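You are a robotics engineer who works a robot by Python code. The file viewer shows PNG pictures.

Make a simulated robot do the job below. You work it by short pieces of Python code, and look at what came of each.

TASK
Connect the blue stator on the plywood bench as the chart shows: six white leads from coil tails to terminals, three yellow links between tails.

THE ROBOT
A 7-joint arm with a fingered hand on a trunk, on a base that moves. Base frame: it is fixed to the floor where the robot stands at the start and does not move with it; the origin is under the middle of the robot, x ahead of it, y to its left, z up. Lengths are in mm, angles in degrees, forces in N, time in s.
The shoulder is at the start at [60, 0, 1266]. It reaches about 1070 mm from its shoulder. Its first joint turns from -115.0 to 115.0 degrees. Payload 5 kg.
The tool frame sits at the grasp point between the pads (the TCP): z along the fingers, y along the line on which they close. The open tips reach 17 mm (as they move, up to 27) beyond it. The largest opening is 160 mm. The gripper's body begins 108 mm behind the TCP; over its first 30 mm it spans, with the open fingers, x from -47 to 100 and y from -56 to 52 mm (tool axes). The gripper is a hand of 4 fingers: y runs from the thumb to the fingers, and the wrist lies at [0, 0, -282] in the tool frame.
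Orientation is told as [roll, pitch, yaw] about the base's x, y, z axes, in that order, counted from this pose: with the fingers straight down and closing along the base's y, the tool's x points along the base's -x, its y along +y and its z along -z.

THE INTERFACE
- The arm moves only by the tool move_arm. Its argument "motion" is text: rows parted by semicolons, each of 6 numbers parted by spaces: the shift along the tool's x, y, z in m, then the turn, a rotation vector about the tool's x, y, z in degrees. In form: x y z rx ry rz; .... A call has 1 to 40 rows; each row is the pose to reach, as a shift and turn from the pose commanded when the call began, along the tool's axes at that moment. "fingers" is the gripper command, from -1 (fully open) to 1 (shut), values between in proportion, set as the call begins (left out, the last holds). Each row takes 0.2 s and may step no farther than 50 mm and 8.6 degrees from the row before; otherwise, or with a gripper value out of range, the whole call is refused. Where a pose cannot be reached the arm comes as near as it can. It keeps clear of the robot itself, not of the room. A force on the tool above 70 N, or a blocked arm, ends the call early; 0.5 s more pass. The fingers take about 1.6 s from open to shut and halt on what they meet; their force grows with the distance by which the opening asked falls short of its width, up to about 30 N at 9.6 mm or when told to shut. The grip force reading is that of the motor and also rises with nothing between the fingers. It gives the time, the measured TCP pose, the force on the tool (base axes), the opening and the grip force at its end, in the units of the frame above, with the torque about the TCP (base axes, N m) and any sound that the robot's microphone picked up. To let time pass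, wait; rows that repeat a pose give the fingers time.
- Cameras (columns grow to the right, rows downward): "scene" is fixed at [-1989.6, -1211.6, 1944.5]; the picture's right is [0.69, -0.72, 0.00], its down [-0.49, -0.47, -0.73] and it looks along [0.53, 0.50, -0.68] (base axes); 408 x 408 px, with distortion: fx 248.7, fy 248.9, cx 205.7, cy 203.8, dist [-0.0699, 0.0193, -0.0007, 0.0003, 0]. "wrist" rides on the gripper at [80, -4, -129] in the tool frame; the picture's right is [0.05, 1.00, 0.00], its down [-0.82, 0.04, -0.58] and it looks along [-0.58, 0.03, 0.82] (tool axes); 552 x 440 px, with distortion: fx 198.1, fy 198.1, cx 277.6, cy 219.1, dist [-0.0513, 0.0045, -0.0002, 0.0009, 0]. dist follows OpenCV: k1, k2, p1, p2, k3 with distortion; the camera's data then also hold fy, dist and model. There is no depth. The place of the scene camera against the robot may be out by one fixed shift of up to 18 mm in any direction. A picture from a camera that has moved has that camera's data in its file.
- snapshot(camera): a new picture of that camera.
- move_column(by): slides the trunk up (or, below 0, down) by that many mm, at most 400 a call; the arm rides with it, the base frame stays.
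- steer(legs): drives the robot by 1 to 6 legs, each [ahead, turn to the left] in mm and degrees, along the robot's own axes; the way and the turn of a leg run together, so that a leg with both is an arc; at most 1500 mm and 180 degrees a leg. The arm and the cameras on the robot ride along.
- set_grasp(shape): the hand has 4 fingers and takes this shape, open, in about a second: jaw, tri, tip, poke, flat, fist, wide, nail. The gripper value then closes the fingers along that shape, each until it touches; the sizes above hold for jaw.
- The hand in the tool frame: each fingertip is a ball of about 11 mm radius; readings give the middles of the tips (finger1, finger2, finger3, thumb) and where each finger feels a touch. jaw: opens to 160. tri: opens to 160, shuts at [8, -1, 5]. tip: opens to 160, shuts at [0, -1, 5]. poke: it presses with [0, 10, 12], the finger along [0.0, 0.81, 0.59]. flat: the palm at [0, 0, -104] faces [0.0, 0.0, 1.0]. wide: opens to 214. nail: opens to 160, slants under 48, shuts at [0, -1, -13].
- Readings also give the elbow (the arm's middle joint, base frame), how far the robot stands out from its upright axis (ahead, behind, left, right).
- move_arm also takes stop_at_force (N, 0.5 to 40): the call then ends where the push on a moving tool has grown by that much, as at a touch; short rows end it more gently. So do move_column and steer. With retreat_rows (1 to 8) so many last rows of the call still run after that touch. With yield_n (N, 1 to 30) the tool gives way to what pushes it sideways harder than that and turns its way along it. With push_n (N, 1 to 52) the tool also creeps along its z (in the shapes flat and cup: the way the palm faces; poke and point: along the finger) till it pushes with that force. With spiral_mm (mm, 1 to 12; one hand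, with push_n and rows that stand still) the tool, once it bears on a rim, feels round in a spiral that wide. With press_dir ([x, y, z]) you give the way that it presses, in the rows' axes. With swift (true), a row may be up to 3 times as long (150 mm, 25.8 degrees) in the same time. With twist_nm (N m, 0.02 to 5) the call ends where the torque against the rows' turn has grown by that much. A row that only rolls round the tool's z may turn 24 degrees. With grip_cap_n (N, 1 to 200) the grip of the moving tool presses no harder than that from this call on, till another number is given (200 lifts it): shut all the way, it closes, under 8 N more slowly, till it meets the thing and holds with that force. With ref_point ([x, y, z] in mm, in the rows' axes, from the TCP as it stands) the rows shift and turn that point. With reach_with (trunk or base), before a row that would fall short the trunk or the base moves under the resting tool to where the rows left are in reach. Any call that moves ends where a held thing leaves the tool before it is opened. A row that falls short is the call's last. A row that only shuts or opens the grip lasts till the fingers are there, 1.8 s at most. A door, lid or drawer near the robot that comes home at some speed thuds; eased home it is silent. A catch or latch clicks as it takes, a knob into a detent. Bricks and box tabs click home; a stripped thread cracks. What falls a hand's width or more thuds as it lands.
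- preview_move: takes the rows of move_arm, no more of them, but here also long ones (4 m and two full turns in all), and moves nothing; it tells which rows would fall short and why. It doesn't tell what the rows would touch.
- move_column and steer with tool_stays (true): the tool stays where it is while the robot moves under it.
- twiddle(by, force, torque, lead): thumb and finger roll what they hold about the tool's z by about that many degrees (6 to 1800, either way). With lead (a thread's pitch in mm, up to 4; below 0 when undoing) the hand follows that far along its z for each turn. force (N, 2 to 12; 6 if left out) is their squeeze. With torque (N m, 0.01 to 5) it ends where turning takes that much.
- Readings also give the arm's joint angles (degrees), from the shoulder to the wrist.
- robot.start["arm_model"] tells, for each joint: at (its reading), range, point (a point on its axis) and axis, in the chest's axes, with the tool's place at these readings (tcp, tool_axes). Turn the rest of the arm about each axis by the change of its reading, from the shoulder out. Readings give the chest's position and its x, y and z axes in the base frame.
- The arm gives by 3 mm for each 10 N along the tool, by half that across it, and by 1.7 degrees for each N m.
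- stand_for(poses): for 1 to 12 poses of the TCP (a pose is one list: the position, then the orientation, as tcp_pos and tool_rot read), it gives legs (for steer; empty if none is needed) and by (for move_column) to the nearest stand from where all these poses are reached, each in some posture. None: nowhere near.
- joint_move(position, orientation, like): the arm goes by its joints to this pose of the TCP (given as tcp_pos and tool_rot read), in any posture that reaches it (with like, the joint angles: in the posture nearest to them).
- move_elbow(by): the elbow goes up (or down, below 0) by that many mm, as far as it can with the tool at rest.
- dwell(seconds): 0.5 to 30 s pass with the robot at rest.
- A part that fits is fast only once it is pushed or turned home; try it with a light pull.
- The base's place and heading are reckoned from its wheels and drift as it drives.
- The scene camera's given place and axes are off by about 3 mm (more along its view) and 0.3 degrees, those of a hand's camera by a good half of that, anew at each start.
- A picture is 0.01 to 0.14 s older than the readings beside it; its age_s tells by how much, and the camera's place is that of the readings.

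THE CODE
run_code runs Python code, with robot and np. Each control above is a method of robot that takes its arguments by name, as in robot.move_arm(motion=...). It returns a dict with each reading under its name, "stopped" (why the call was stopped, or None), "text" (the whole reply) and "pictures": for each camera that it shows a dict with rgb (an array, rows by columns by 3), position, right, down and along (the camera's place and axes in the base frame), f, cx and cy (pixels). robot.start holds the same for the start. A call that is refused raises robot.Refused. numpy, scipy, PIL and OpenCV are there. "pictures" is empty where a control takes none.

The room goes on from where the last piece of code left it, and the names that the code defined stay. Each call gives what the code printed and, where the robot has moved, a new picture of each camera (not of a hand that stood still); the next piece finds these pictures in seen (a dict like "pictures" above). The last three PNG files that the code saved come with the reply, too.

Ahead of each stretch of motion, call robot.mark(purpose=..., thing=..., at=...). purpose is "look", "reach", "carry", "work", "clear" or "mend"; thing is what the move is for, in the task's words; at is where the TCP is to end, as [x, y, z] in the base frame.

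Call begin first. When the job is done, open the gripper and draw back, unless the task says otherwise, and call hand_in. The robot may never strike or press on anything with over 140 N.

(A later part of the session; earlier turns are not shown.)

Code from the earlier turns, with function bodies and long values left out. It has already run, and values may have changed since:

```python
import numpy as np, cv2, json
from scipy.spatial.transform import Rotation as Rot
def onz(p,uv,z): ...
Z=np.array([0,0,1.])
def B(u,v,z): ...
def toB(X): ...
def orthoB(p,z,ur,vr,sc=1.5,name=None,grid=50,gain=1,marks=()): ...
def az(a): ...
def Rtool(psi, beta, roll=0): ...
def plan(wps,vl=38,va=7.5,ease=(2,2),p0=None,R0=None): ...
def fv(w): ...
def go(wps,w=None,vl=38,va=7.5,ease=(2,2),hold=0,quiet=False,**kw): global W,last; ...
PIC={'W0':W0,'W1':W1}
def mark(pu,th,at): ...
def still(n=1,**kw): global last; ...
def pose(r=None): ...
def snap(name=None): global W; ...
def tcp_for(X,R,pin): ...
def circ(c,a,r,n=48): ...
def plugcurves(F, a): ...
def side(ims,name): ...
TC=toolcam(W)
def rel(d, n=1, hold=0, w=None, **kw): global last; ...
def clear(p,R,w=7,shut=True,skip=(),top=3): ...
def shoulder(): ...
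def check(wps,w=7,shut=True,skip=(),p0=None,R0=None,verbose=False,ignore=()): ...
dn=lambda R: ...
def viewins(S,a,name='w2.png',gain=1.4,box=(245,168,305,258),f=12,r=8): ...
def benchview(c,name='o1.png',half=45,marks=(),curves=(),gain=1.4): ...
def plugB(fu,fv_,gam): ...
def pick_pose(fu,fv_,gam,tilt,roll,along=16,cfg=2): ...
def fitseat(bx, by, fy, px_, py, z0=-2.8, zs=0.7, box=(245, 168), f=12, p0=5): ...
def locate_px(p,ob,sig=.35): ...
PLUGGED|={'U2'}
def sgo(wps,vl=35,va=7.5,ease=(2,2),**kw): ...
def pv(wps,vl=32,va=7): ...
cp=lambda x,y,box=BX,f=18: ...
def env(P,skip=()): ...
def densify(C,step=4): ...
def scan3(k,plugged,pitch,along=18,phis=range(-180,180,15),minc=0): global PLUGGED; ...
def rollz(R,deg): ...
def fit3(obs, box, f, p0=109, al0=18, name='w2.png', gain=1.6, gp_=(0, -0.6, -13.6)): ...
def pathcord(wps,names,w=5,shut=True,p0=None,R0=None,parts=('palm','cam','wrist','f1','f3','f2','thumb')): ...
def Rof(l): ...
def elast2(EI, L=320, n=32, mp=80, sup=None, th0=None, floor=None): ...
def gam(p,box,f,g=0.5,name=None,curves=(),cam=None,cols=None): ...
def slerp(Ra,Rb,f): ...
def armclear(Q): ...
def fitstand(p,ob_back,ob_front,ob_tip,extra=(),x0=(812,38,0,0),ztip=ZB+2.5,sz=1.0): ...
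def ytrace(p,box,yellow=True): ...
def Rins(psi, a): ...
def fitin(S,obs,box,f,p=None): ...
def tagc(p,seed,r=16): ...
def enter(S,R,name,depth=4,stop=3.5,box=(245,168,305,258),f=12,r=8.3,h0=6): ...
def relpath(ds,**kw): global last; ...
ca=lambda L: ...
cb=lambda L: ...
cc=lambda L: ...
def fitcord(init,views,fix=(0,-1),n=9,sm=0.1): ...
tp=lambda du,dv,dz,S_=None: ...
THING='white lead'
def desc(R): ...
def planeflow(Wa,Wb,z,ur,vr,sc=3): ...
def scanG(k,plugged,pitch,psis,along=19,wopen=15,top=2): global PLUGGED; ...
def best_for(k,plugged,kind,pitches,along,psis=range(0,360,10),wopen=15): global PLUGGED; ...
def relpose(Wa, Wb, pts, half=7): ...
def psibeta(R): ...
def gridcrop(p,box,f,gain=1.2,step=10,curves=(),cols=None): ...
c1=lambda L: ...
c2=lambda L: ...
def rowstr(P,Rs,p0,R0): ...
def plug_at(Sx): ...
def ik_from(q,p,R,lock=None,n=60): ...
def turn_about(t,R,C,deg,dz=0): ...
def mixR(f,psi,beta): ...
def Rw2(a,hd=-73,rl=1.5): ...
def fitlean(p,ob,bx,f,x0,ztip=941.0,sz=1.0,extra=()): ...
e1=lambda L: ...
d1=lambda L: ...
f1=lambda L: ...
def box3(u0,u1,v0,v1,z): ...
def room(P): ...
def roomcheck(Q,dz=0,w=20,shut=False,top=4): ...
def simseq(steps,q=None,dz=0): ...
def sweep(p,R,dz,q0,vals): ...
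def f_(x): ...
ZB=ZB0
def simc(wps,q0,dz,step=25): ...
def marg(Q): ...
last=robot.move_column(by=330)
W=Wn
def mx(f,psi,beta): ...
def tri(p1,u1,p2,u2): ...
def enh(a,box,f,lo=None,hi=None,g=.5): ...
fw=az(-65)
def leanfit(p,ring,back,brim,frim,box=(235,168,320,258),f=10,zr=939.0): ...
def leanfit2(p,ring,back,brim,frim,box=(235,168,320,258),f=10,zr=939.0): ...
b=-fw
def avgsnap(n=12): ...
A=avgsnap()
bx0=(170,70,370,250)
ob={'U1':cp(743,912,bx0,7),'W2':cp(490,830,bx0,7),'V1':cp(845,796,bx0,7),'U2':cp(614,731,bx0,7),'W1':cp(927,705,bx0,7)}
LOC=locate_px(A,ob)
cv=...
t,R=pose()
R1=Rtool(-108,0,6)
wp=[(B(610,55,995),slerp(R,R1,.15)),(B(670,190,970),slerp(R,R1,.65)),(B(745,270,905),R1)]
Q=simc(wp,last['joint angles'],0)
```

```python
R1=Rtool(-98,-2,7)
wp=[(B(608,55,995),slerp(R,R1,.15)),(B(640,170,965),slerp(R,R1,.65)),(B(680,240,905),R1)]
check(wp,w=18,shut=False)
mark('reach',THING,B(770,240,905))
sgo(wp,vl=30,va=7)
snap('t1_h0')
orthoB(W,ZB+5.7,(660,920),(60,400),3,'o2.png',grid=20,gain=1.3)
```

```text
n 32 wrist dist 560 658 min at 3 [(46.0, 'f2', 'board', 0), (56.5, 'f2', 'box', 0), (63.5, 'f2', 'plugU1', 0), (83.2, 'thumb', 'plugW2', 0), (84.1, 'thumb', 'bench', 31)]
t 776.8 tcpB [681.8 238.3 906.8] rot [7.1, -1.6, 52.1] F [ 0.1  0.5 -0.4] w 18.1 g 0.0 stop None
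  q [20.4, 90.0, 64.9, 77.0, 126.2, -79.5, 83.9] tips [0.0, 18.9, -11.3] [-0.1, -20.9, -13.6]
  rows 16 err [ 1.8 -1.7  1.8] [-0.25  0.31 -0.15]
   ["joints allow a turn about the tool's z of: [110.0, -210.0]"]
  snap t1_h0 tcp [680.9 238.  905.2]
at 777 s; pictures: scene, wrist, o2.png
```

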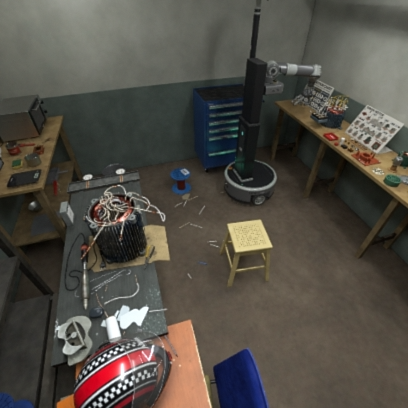

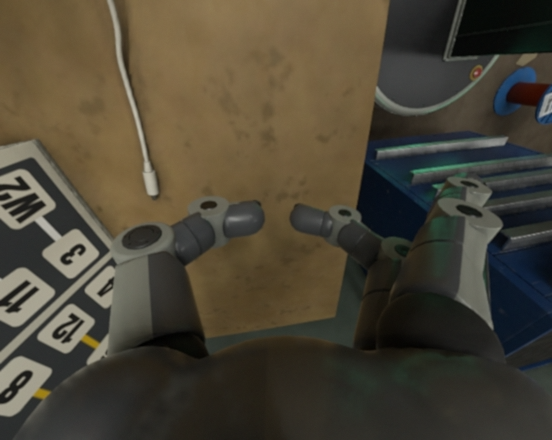

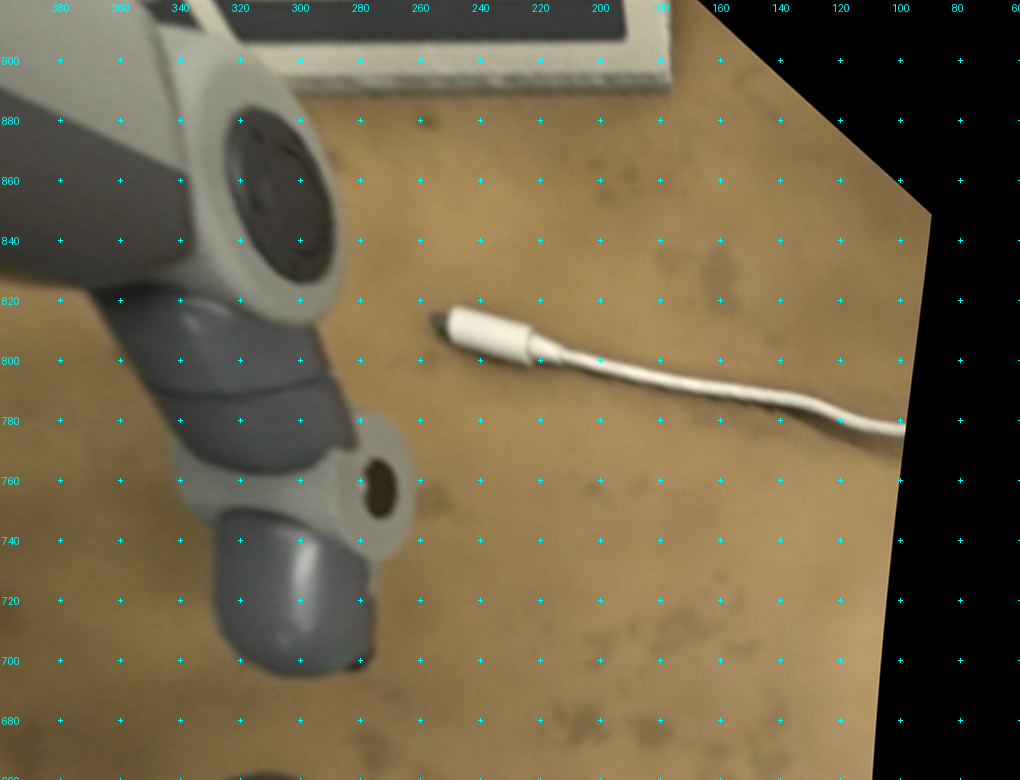

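```python
pg,Rg=pick_pose(810.5,247.5,76,8,10,15.5,cfg=2)
print(clear(pg,Rg,w=18,shut=False,top=3),np.linalg.norm(pg-282*Rg[:,2]-shoulder()-B(85,0,0)))
mark('reach',THING,pg)
last=robot.steer(legs=[[85,0]])
BC=toB(np.r_[last['robot x, y, heading'][:2],0])[:2];print(last['stopped'],BC,last['robot x, y, heading'],last['contact_force'])
snap('t1_h1')
benchview((807,235),'o1.png',half=40,curves=plugB(810.5,247.5,76))
```

```text
[(0.4, 'thumb', 'bench'), (16.5, 'thumb', 'chart'), (92.8, 'cam', 'stator')] 717.0583202815844
None [129.32185375  41.11092487] [132.8, -27.9, -28.6] [0.3, 0.3, 0.0]
  snap t1_h1 tcp [766.1 239.2 906.6]
at 778 s; pictures: scene, wrist, o1.png
```

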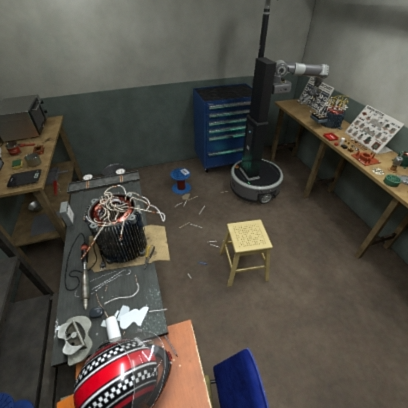

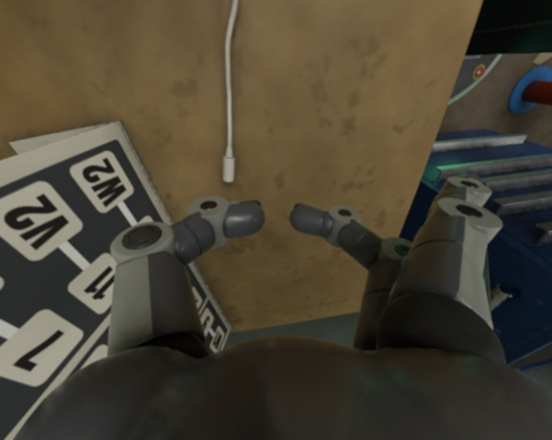

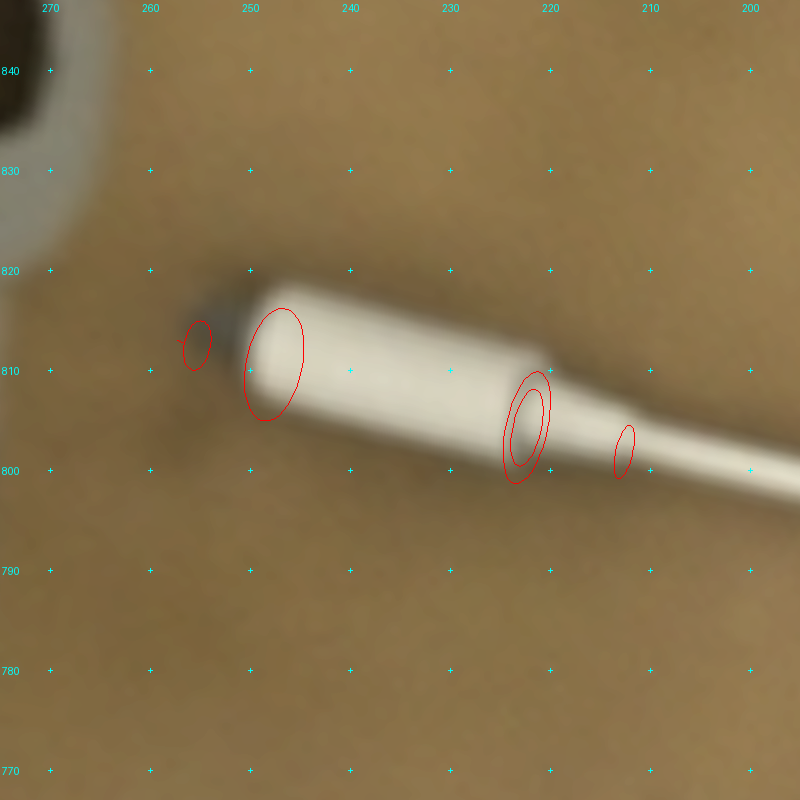

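```python
pg,Rg=pick_pose(812.4,247.3,75.8,8,10,15.5,cfg=2)
wp=[(pg+B(-6,1,42),Rg),(pg+[0,0,22],Rg)]
check(wp,w=18,shut=False)
sgo(wp,vl=22,va=5,ease=(1,2))
snap('t1_h')
benchview((809,235),'o1.png',half=32,curves=plugB(812.4,247.3,75.8))
```

```text
n 6 wrist dist 668 711 min at 0 [(21.9, 'thumb', 'chart', 5), (22.4, 'thumb', 'bench', 5), (92.5, 'cam', 'stator', 5), (101.6, 'cam', 'tags', 3), (115.5, 'cam', 'coil', 5)]
t 779.7 tcpB [804.3 233.5 842.5] rot [10.3, -8.1, 45.2] F [-0.4 -0.  -0.4] w 18.1 g 0.0 stop None
  q [19.0, 99.4, 66.5, 61.3, 128.4, -75.4, 74.1] tips [0.0, 18.9, -11.3] [-0.1, -20.9, -13.6]
  rows 5 err [-2.5  0.4 -2.1] [ 0.3  -0.01  0.33]
   ["joints allow a turn about the tool's z of: [110.0, -160.0]"]
  snap t1_h tcp [804.5 233.1 843.5]
at 780 s; pictures: scene, wrist, o1.png
```

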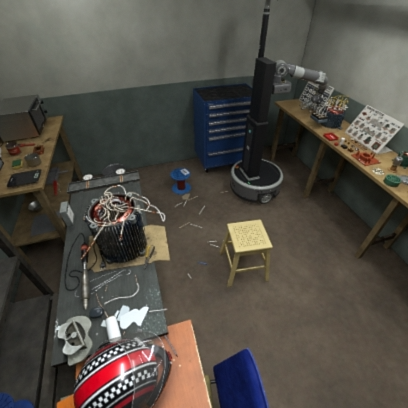

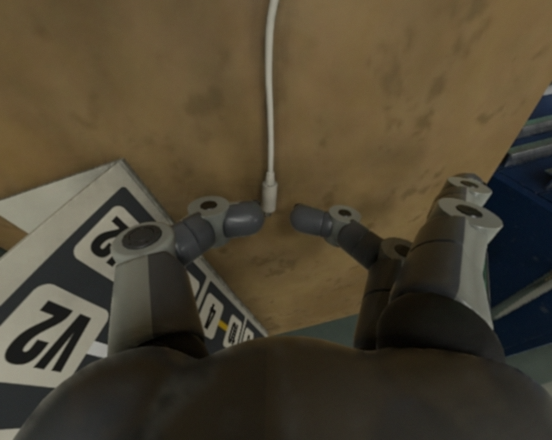

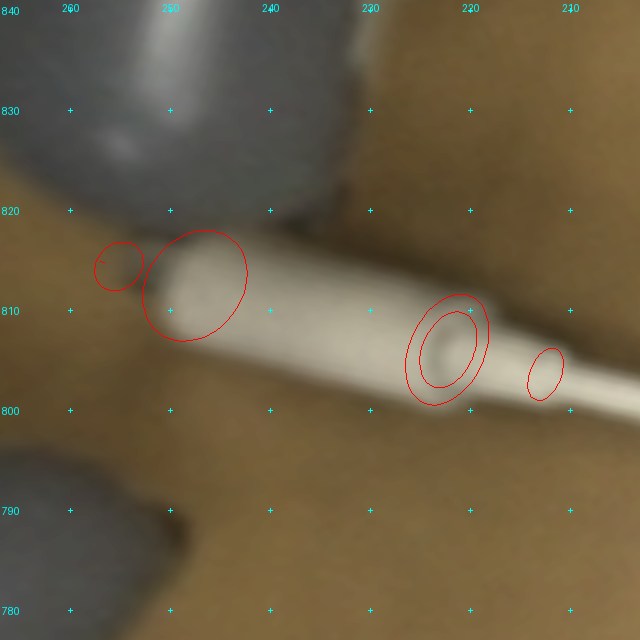

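```python
pg,Rg=pick_pose(812.0,246.2,75.8,8,10,15.5,cfg=2)
t,R=pose()
go([(pg+[0,0,9],Rg)],vl=14,ease=(0,1),quiet=True)
go([(pg+[0,0,-6],Rg)],vl=4,ease=(0,0),stop_at_force=4)
snap('t1_d')
gam(W,(245,168,315,238),12,0.7,'o1.png')
```

```text
["joints allow a turn about the tool's z of: [110.0, -150.0]"]
t 782.1 tcpB [808.2 232.2 821.5] rot [9.7, -7.9, 44.7] F [ 0.1 -0.5  2.6] w 17.8 g 0.1 stop stopped in row 5: the force on the tool changed by as much as was asked; the commanded pose now lies on the row's line, as far along as the tool got
  q [18.0, 101.2, 65.7, 58.7, 127.2, -73.5, 72.6] tips [0.0, 18.9, -11.3] [-0.1, -20.9, -13.6]
  rows 5 err [1.8 0.1 4.9] [-0.26 -0.29 -0.26]
   ['touch: [-, -, -, [6.8, -22.6, -2.3]]', "joints allow a turn about the tool's z of: [120.0, -150.0]", "stopped in row 5: the force on the tool changed by as much as was asked; the commanded pose now lies on the row's line, as far along as the tool got"]
  snap t1_d tcp [807.4 231.8 823.5]
at 782 s; pictures: scene, wrist, o1.png
```

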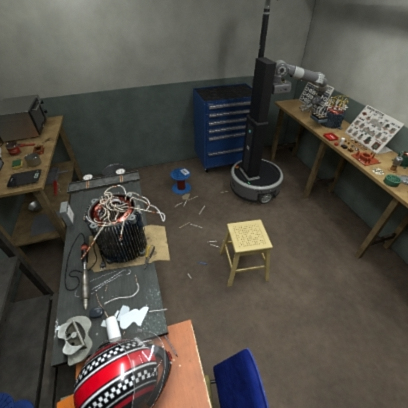

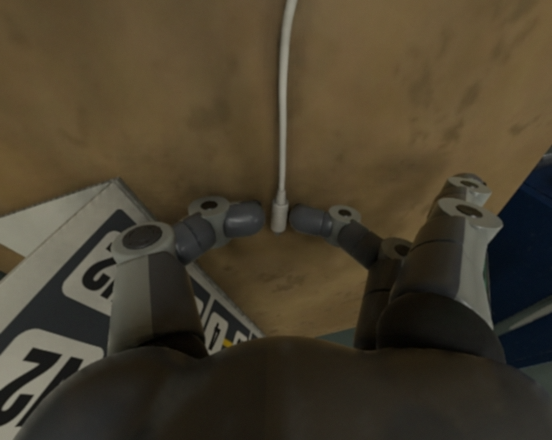

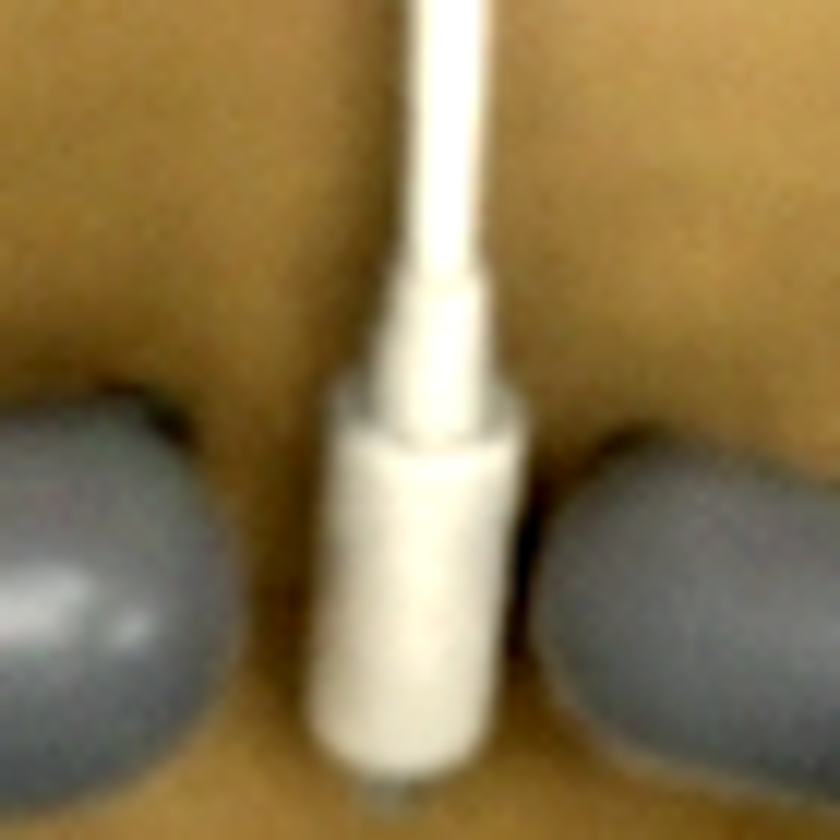

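```python
still(3,fingers=1,push_n=4,press_dir=dn(Rg),grip_cap_n=7)
print(last['fingertips'])
if last['width']>3.4:
    mark('carry',THING,pose()[0]+[0,0,40])
    rel(B(-4,-6,40),5,fingers=1,grip_cap_n=9)
snap('t1_l')
gam(W,(245,168,315,238),12,0.7,'o1.png')
```

```text
t 784.4 tcpB [808.5 232.8 821.1] rot [9.8, -8.0, 44.7] F [-0.8 -0.4  5.5] w 5.1 g 7.4 stop None
  q [17.9, 101.3, 65.6, 58.5, 127.3, -73.4, 72.4] tips [-0.6, 11.4, -11.7] [-0.9, -15.7, -14.6]
   ['touch: [-, [-2.9, 4.8, -5.2], -, [-3.0, -8.0, -4.9]]']
[[29.9, 99.2, 2.0], [-0.6, 11.4, -11.7], [-29.9, 98.2, 3.8], [-0.9, -15.7, -14.6]]
t 785.8 tcpB [804.2 225.4 858. ] rot [9.8, -8.0, 44.8] F [ 0.5  0.7 -0.4] w 4.7 g 8.7 stop None
  q [20.7, 97.1, 65.4, 64.6, 128.8, -74.4, 75.2] tips [-0.6, 11.4, -11.7] [-0.9, -15.7, -14.6]
   ['touch: [-, [-3.5, 5.1, -3.7], -, [-4.7, -6.1, -5.3]]']
  snap t1_l tcp [803.7 225.7 858.1]
at 786 s; pictures: scene, wrist, o1.png
```

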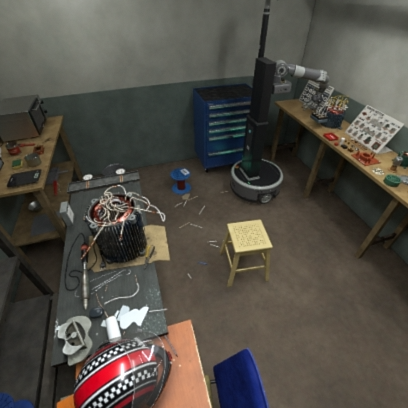

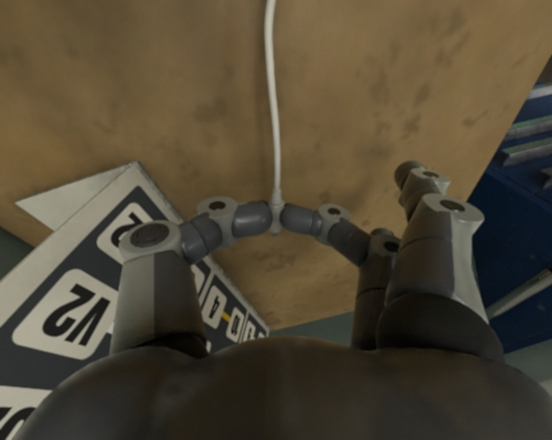

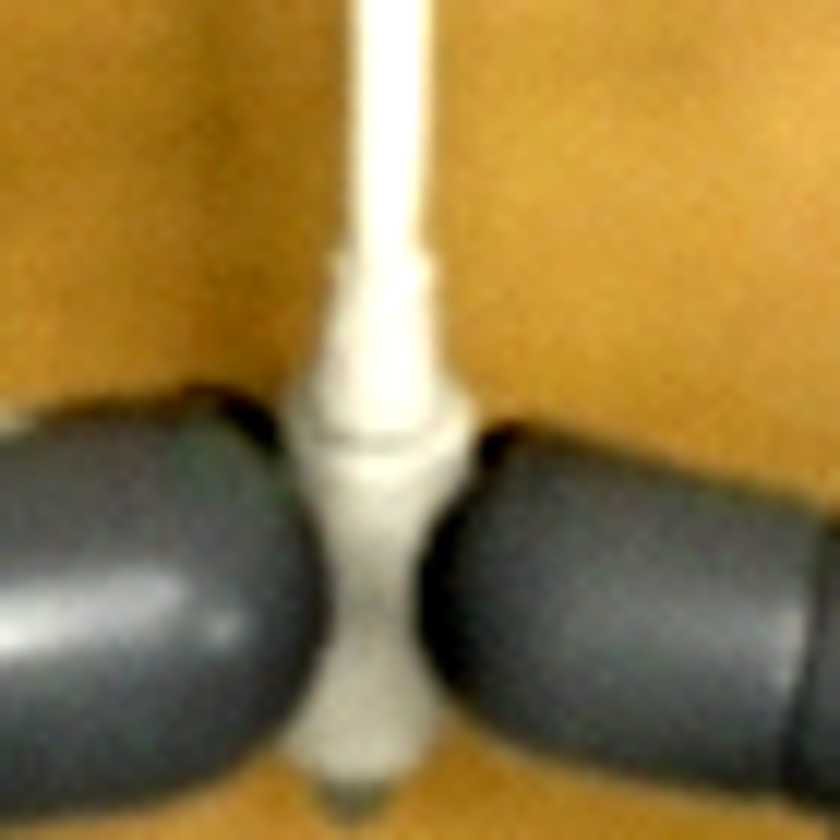

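```python
F_,a_,PIN=fitseat(379,460,780,352,822,z0=-3.0)
t,R=pose()
hd=-21
Rv=Rins(hd,a_)
p1=tcp_for(B(753.3,-71.5,1024.8),Rv,PIN)
wp=[(B(770,190,960),Rtool(-92,22,5)),(B(715,105,1060),Rtool(-62,58)),(B(695,-5,1092),Rtool(-33,78)),(p1-az(hd)*38+[0,0,32],Rv)]
check(wp+[(p1+B(0,0,15),Rv),(p1-B(0,0,10),Rv)],w=4,skip=('1',))
Q=simc(wp+[(p1,Rv)],last['joint angles'],0);print(marg(Q),Q[-1].round())
print(simseq([wp]),pv(wp+[(p1,Rv)]),len(plan(wp,24,5,(1,3))[0]))
```

```text
seat pitch,along,z0,y,yaw [ 6.9 17.1 -3.1 -1.7 -0.5] res [-0.1  0.3 -1.2 -0.   0.8]
n 49 wrist dist 353 699 min at 41 [(1.8, 'thumb', 'plug2', 48), (5.5, 'f2', 'tails', 48), (8.3, 'f3', 'tags', 47), (9.5, 'f2', 'plug12', 48), (26.8, 'f3', 'plugV2', 48)]
(np.float64(9.157520139632368), (np.int64(24), np.int64(3))) [  10.   68.    5.  128.   57. -123.  132.]
  q [  11.   64.    7.  136.   63. -130.  136.] elbow [ 548.  -12. 1499.] n 53
[(-7, 'thumb', 'stator', 52), (34, 'thumb', 'chart', 0), (35, 'f3', 'box', 52), (44, 'thumb', 'benchtop', 0), (155, 'fore', 'wall', 0)] (23, 'every row is in reach') 29
at 786 s; pictures: scene, wrist
```

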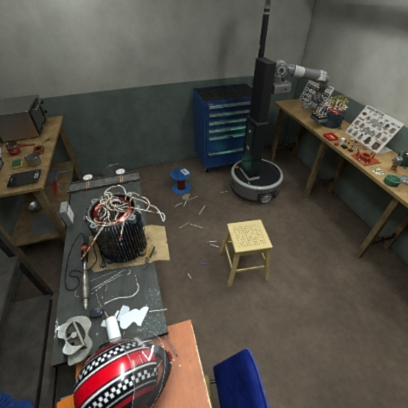

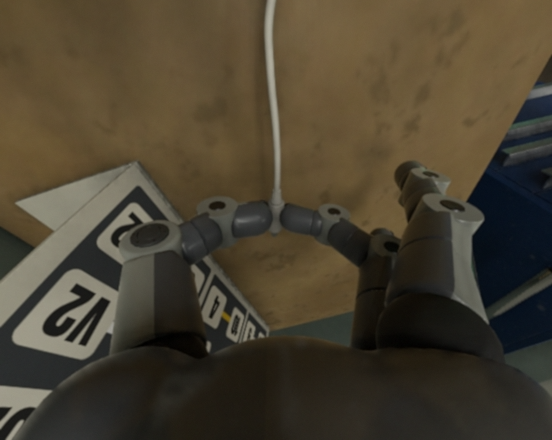

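```python
hd=-19.5
Rv=Rins(hd,a_)
p1=tcp_for(B(753.3,-71.5,1024.8),Rv,PIN)
wp=[(B(770,190,960),Rtool(-92,22,5)),(B(718,105,1060),Rtool(-62,58)),(B(703,-5,1090),Rtool(-33,78)),(p1-az(hd)*32+[0,0,32],Rv)]
mark('carry',THING,wp[-1][0])
sgo(wp,vl=24,va=5,ease=(1,3))
snap('t1_a')
print(last.get('touch'))
gam(W,(245,168,315,238),12,0.7,'o1.png',curves=plugcurves(F_,a_),cam=TC)
gam(W,(150,90,420,350),5,0.8,'o2.png',curves=[circ(B(753.3,-71.5,1024.8),Z,8.3)])
```

```text
t 792.0 tcpB [ 727.7  -62.3 1086.7] rot [7.8, 83.0, 138.9] F [-0.6  0.  -0.5] w 4.3 g 8.7 stop None
  q [12.9, 63.0, 7.2, 136.0, 57.8, -128.8, 132.7] tips [-0.6, 11.4, -11.7] [-0.9, -15.7, -14.6]
  rows 29 err [2.3 1.1 3.2] [-0.23  0.39  0.16]
   ['touch: [-, [-1.1, 4.0, -3.8], -, [0.2, -5.9, -3.2]]', "joints allow a turn about the tool's z of: [130.0, -350.0]"]
  snap t1_a tcp [ 726.5  -62.2 1085.9]
[None, [-1.1, 4.0, -3.8], None, [0.2, -5.9, -3.2]]
at 792 s; pictures: scene, wrist, o1.png, o2.png
```

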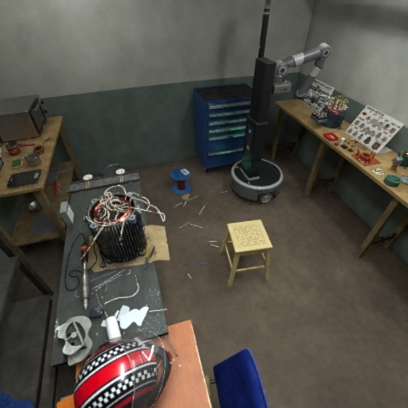

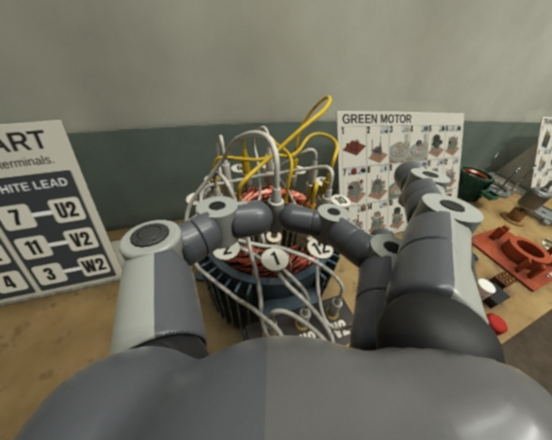

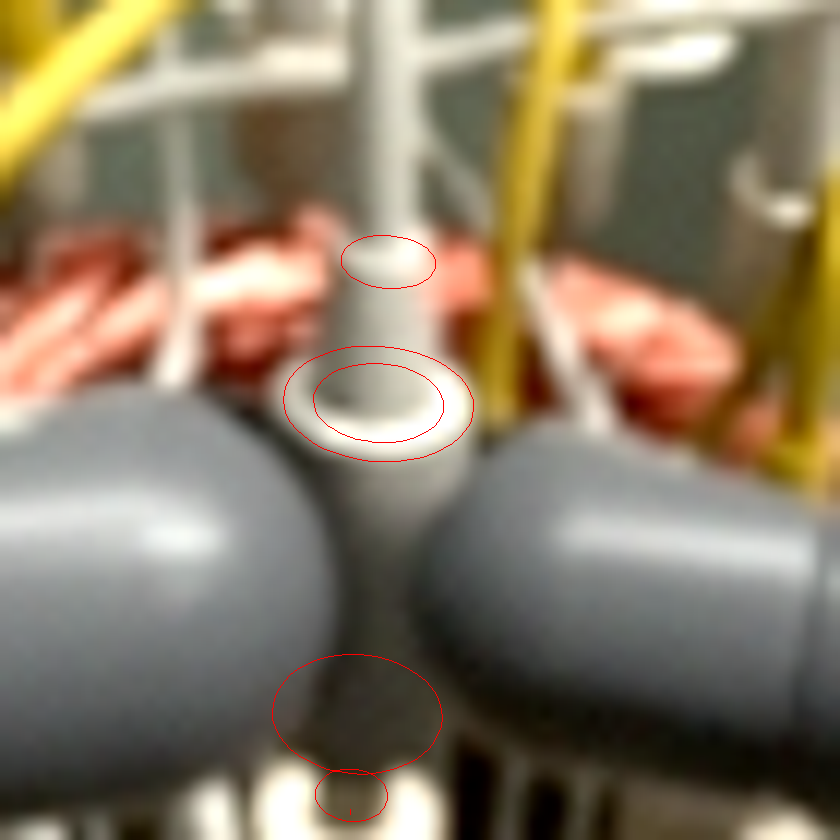

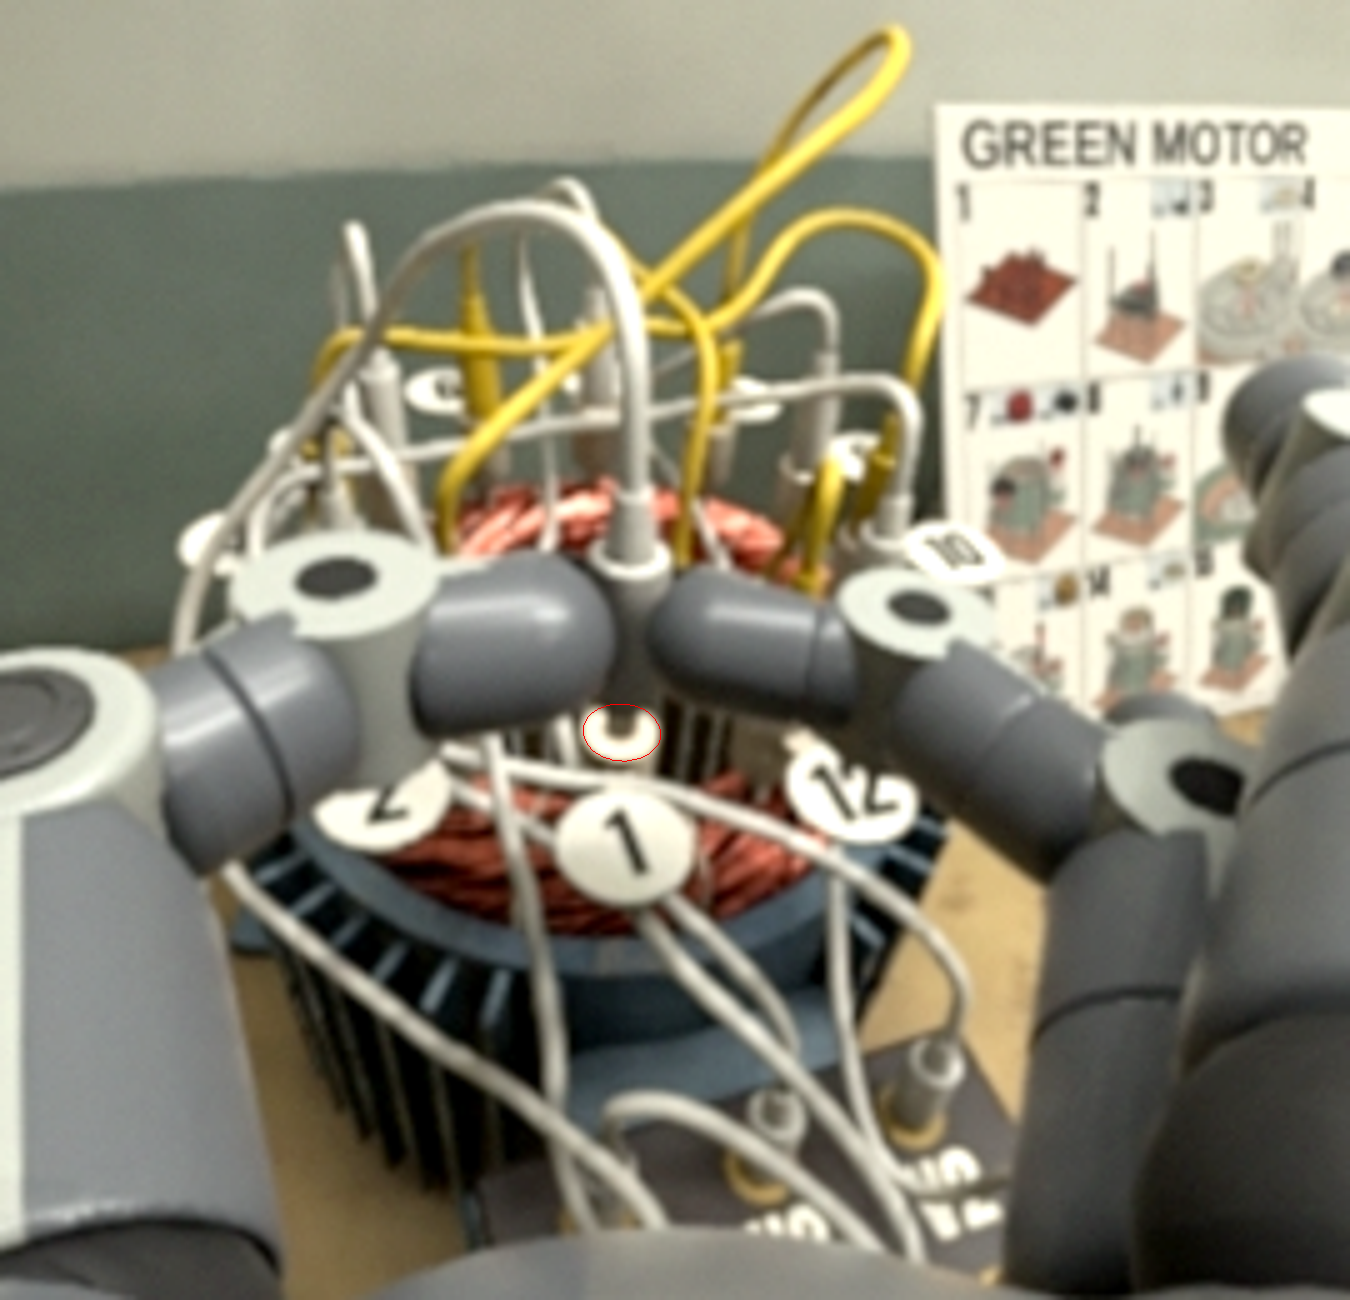

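```python
F_,a_,PIN=fitseat(375,458,776,350,826,z0=-2.5)
H1=onz(W,cp(620,731,(150,90,420,350),5),1025.0);print(toB(H1))
Rv=Rins(hd,a_)
Rv=Rot.from_rotvec(az(hd-90)*np.radians(1.0)).as_matrix()@Rv
print(psibeta(Rv),toB(Rv@a_).round(3))
p1=tcp_for(H1,Rv,PIN)
wp=[(p1-az(hd)*10+[0,0,25],Rv),(p1-az(hd)*0.5+[0,0,15],Rv)]
check(wp,w=4,skip=('1',))
mark('carry',THING,wp[-1][0])
go(wp,vl=6,va=2,ease=(0,1),stop_at_force=4)
snap('t1_b')
print(last.get('touch'))
side([viewins(H1,a_,None,r=8.6,gain=1.1,box=(235,168,315,268),f=10),gam(W,(235,168,315,268),10,.8)],'w2.png')
```

```text
seat pitch,along,z0,y,yaw [ 6.1 17.4 -2.5 -1.9 -0.3] res [-0.   0.1 -0.5 -0.   0.3]
[ 753.43391497  -71.09451078 1025.        ]
(np.float64(-19.5), np.float64(84.9), np.float64(0.3)) [ 0.016 -0.006 -1.   ]
n 3 wrist dist 379 405 min at 0 [(6.3, 'thumb', 'plug2', 2), (12.4, 'f2', 'plug12', 2), (12.4, 'f3', 'tags', 2), (30.4, 'f2', 'tails', 2), (36.2, 'f3', 'plug11', 2)]
t 794.0 tcpB [ 754.1  -75.1 1067.8] rot [-0.8, 84.7, 129.8] F [-0.2 -0.  -0.4] w 4.3 g 8.9 stop None
  q [13.1, 66.4, 6.1, 129.6, 55.4, -126.3, 132.1] tips [-0.6, 11.4, -11.7] [-0.9, -15.7, -14.6]
  rows 7 err [-0.1 -1.7  0.6] [ 0.43 -0.17 -0.4 ]
   ['touch: [-, [-1.2, 4.8, -4.2], -, [0.0, -6.0, -3.3]]', "joints allow a turn about the tool's z of: [130.0, -340.0]"]
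  snap t1_b tcp [ 753.   -74.9 1066.3]
[None, [-1.2, 4.8, -4.2], None, [0.0, -6.0, -3.3]]
hole-pin (bench) [  1.7   1.1 -14.1] tool [-14.   -1.6   2.5] axis tilt [ 0.016  0.002 -1.   ]
at 794 s; pictures: scene, wrist, w2.png
```

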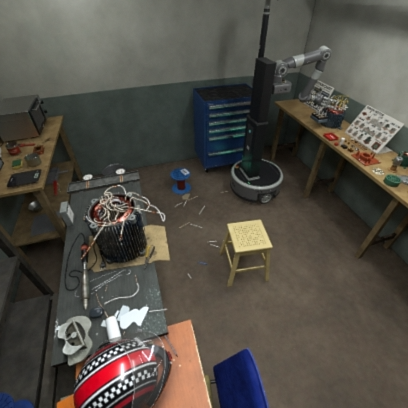

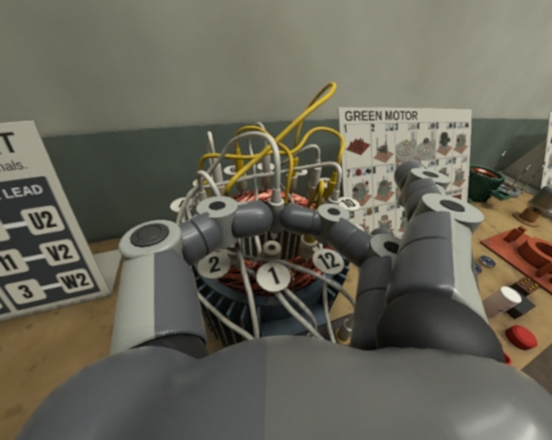

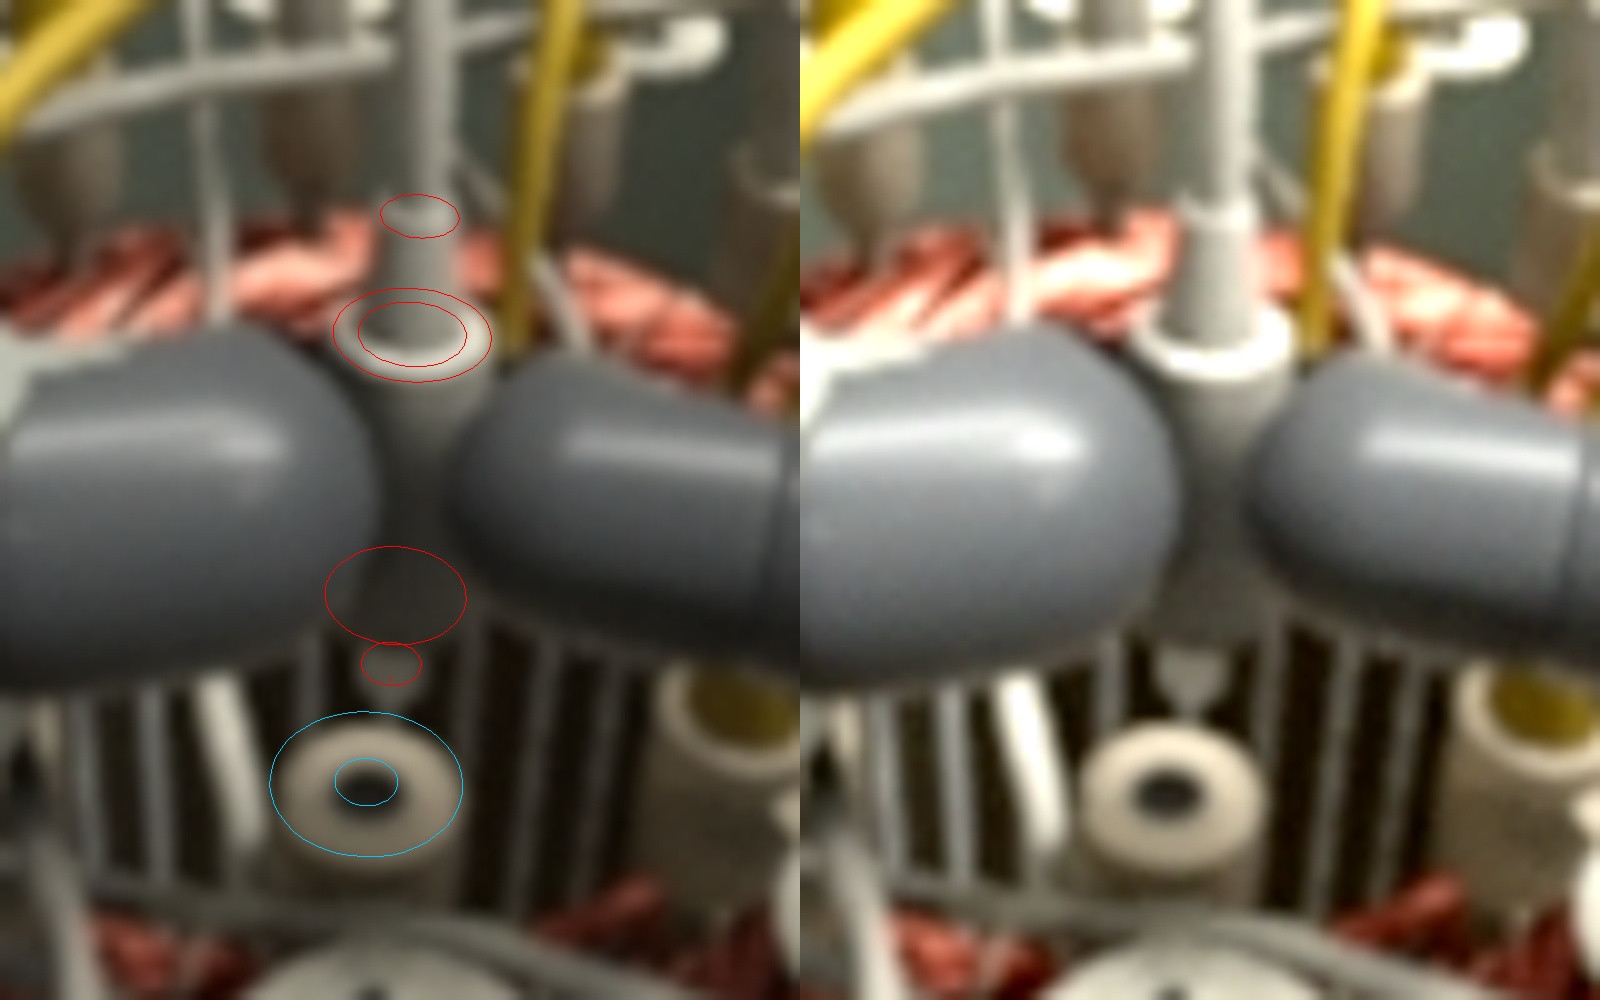

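```python
def disc(p,c,r0=15):
    g=p['rgb'].astype(float).mean(2);pts=[]
    for th in np.radians(np.arange(0,360,8)):
        d=np.array([np.cos(th),np.sin(th)*.92]);rs=np.arange(r0*.72,r0*1.35,.1)
        v=cv2.remap(g.astype(np.float32),(c[0]+rs*d[0]).astype(np.float32)[None],(c[1]+rs*d[1]).astype(np.float32)[None],cv2.INTER_CUBIC)[0]
        dv=np.gradient(cv2.GaussianBlur(v[None],(1,1),0)[0]);i=dv.argmin()
        if dv[i]<-3.0: pts.append(c+rs[i]*d)
    pts=np.array(pts,np.float32)
    for it in range(4):
        e=cv2.fitEllipse(pts);cc=np.array(e[0]);an=np.radians(e[2]);M=np.array([[np.cos(an),np.sin(an)],[-np.sin(an),np.cos(an)]])
        q=np.linalg.norm(((pts-cc)@M.T)/(np.array(e[1])/2),axis=1)-1;k=np.abs(q)<max(.025,np.percentile(np.abs(q),75));pts=pts[k]
    return cc,np.array(e[1]),len(pts)
A=avgsnap(8)
for nm,p,cs in [('t3',PIC['t3_b'],[(213,268),(272,280),(325,266)]),('t1',A,[(213,265),(273,277),(328,261)])]:
    o=[disc(p,np.array(c,float),15.5) for c in cs]
    print(nm,[(x[0].round(1).tolist(),x[1].round(1).tolist(),x[2]) for x in o])
    for z in (1017,1020): 
        X=[onz(p,x[0],z) for x in o];print('  z',z,'span',np.linalg.norm(X[0]-X[2]).round(2),[toB(x).round(1).tolist() for x in X])
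side([gam(PIC['t3_b'],(190,230,350,305),6,.8),gam(A,(190,230,350,305),6,.8)],'o1.png')
```

```text
t3 [([214.7, 267.4], [26.5, 37.6], 18), ([271.9, 279.9], [30.0, 33.8], 20), ([327.5, 263.0], [27.9, 36.0], 22)]
  z 1017 span 101.92 [[848.0, 0.8, 1017.0], [796.6, 2.1, 1017.0], [749.7, -26.2, 1017.0]]
  z 1020 span 99.82 [[846.6, 2.7, 1020.0], [796.3, 4.0, 1020.0], [750.4, -23.7, 1020.0]]
t1 [([213.5, 265.4], [24.7, 34.2], 16), ([273.0, 276.2], [29.5, 33.9], 28), ([327.8, 260.5], [24.4, 33.1], 22)]
  z 1017 span 100.02 [[753.1, -19.7, 1017.0], [728.0, -64.6, 1017.0], [728.3, -116.6, 1017.0]]
  z 1020 span 97.9 [[750.8, -19.9, 1020.0], [726.1, -63.8, 1020.0], [726.5, -114.8, 1020.0]]
at 794 s; pictures: o1.png
```

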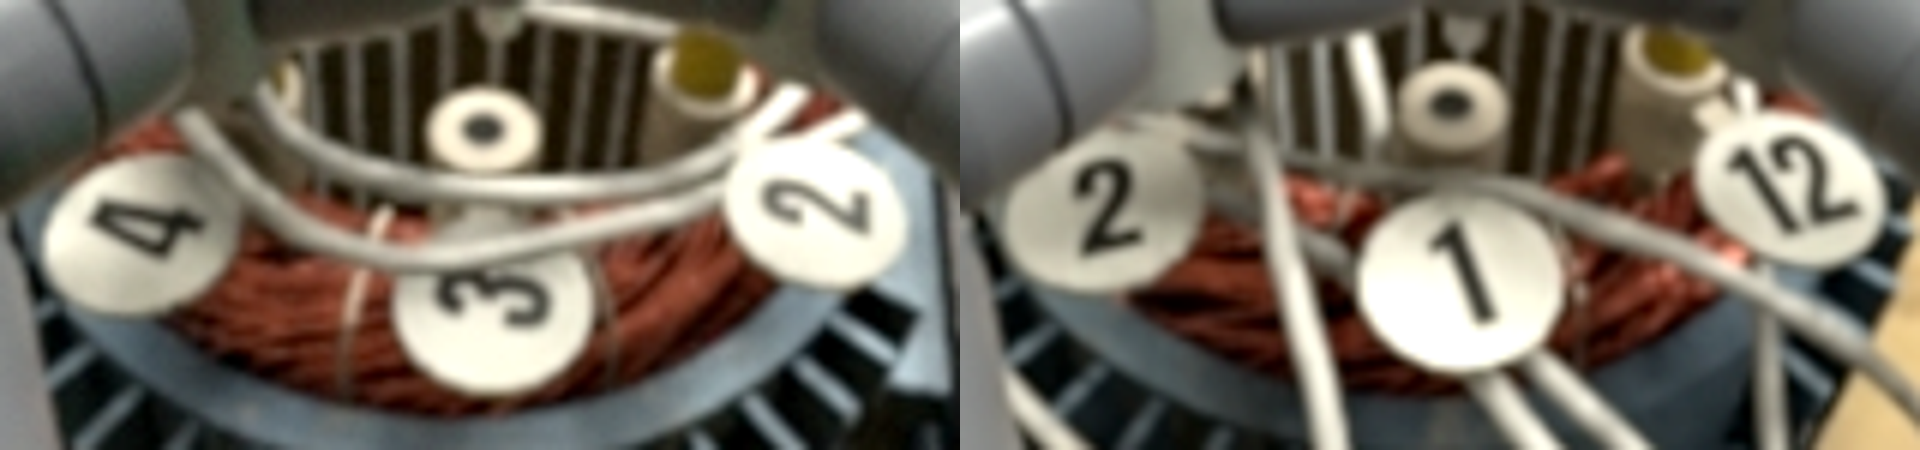

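```python
bx=(190,230,350,305)
for nm,p,pts in [('t3',PIC['t3_b'],[(42,243),(907,215)]),('t1',A,[(44,220),(924,184)])]:
    print(nm,[round(np.linalg.norm(onz(p,cp(*pts[0],bx,6),z)-onz(p,cp(*pts[1],bx,6),z)),1) for z in (1014,1016,1018,1020)])
# triangulate hole 1 from the two last views
print(tri(PIC['t1_a'],cp(620,731,(150,90,420,350),5),A,cp(368,795,(235,168,315,268),10)))
for z in (1022,1023.5,1025):
    H=onz(A,cp(368,795,(235,168,315,268),10),z);t,R=pose();d=H-(t+R@PIN);print(z,toB(H).round(1),'fwd',(d@az(hd)).round(1),'left',(d@az(hd+90)).round(1),'dz',d[2].round(1))
print(toB(np.array(last['tcp_pos'])),toB(pose()[0]))
```

```text
t3 [np.float64(131.4), np.float64(129.6), np.float64(127.8), np.float64(126.1)]
t1 [np.float64(131.3), np.float64(129.5), np.float64(127.6), np.float64(125.8)]
(array([ 734.1,  -63.9, 1046.9]), np.float64(0.7))
1022 [ 754.4  -71.6 1022. ] fwd 2.3 left 1.4 dz -17.1
1023.5 [ 753.2  -71.2 1023.5] fwd 1.0 left 1.4 dz -15.6
1025 [ 751.9  -70.7 1025. ] fwd -0.3 left 1.5 dz -14.1
[ 754.13968676  -75.07717929 1067.8       ] [ 753.02924418  -74.91741279 1066.29160835]
at 794 s; pictures: none, as the robot has not moved
```

```python
fw=az(hd);lf=az(hd+90)
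H1=onz(A,cp(368,795,(235,168,315,268),10),1024.7)
t,R=pose();d=H1-(t+R@PIN);dxy=d*[1,1,0]
mark('work',THING,t+d+[0,0,-10])
relpath([dxy*.8+[0,0,-4],dxy+[0,0,-8],dxy+[0,0,d[2]+3.3]],stop_at_force=4)
snap('t1_c')
print(last.get('touch'))
side([viewins(H1,a_,None,r=8.6,gain=1.2,box=(245,178,305,258),f=12),gam(W,(245,178,305,258),12,.7)],'w2.png')
```

```text
t 795.0 tcpB [ 754.7  -72.1 1057.1] rot [-1.0, 84.6, 129.7] F [ 0.  -0.2 -0.1] w 4.3 g 9.3 stop None
  q [13.1, 68.1, 6.5, 128.4, 56.0, -127.3, 132.4] tips [-0.6, 11.4, -11.7] [-0.9, -15.7, -14.6]
   ['touch: [-, [-0.1, 4.0, -3.9], -, [-0.2, -6.0, -4.2]]']
  snap t1_c tcp [ 754.2  -73.2 1057.3]
[None, [-0.1, 4.0, -3.9], None, [-0.2, -6.0, -4.2]]
hole-pin (bench) [-0.7 -0.3 -5.4] tool [-5.4  0.6 -0.1] axis tilt [ 0.015  0.002 -1.   ]
at 795 s; pictures: scene, wrist, w2.png
```

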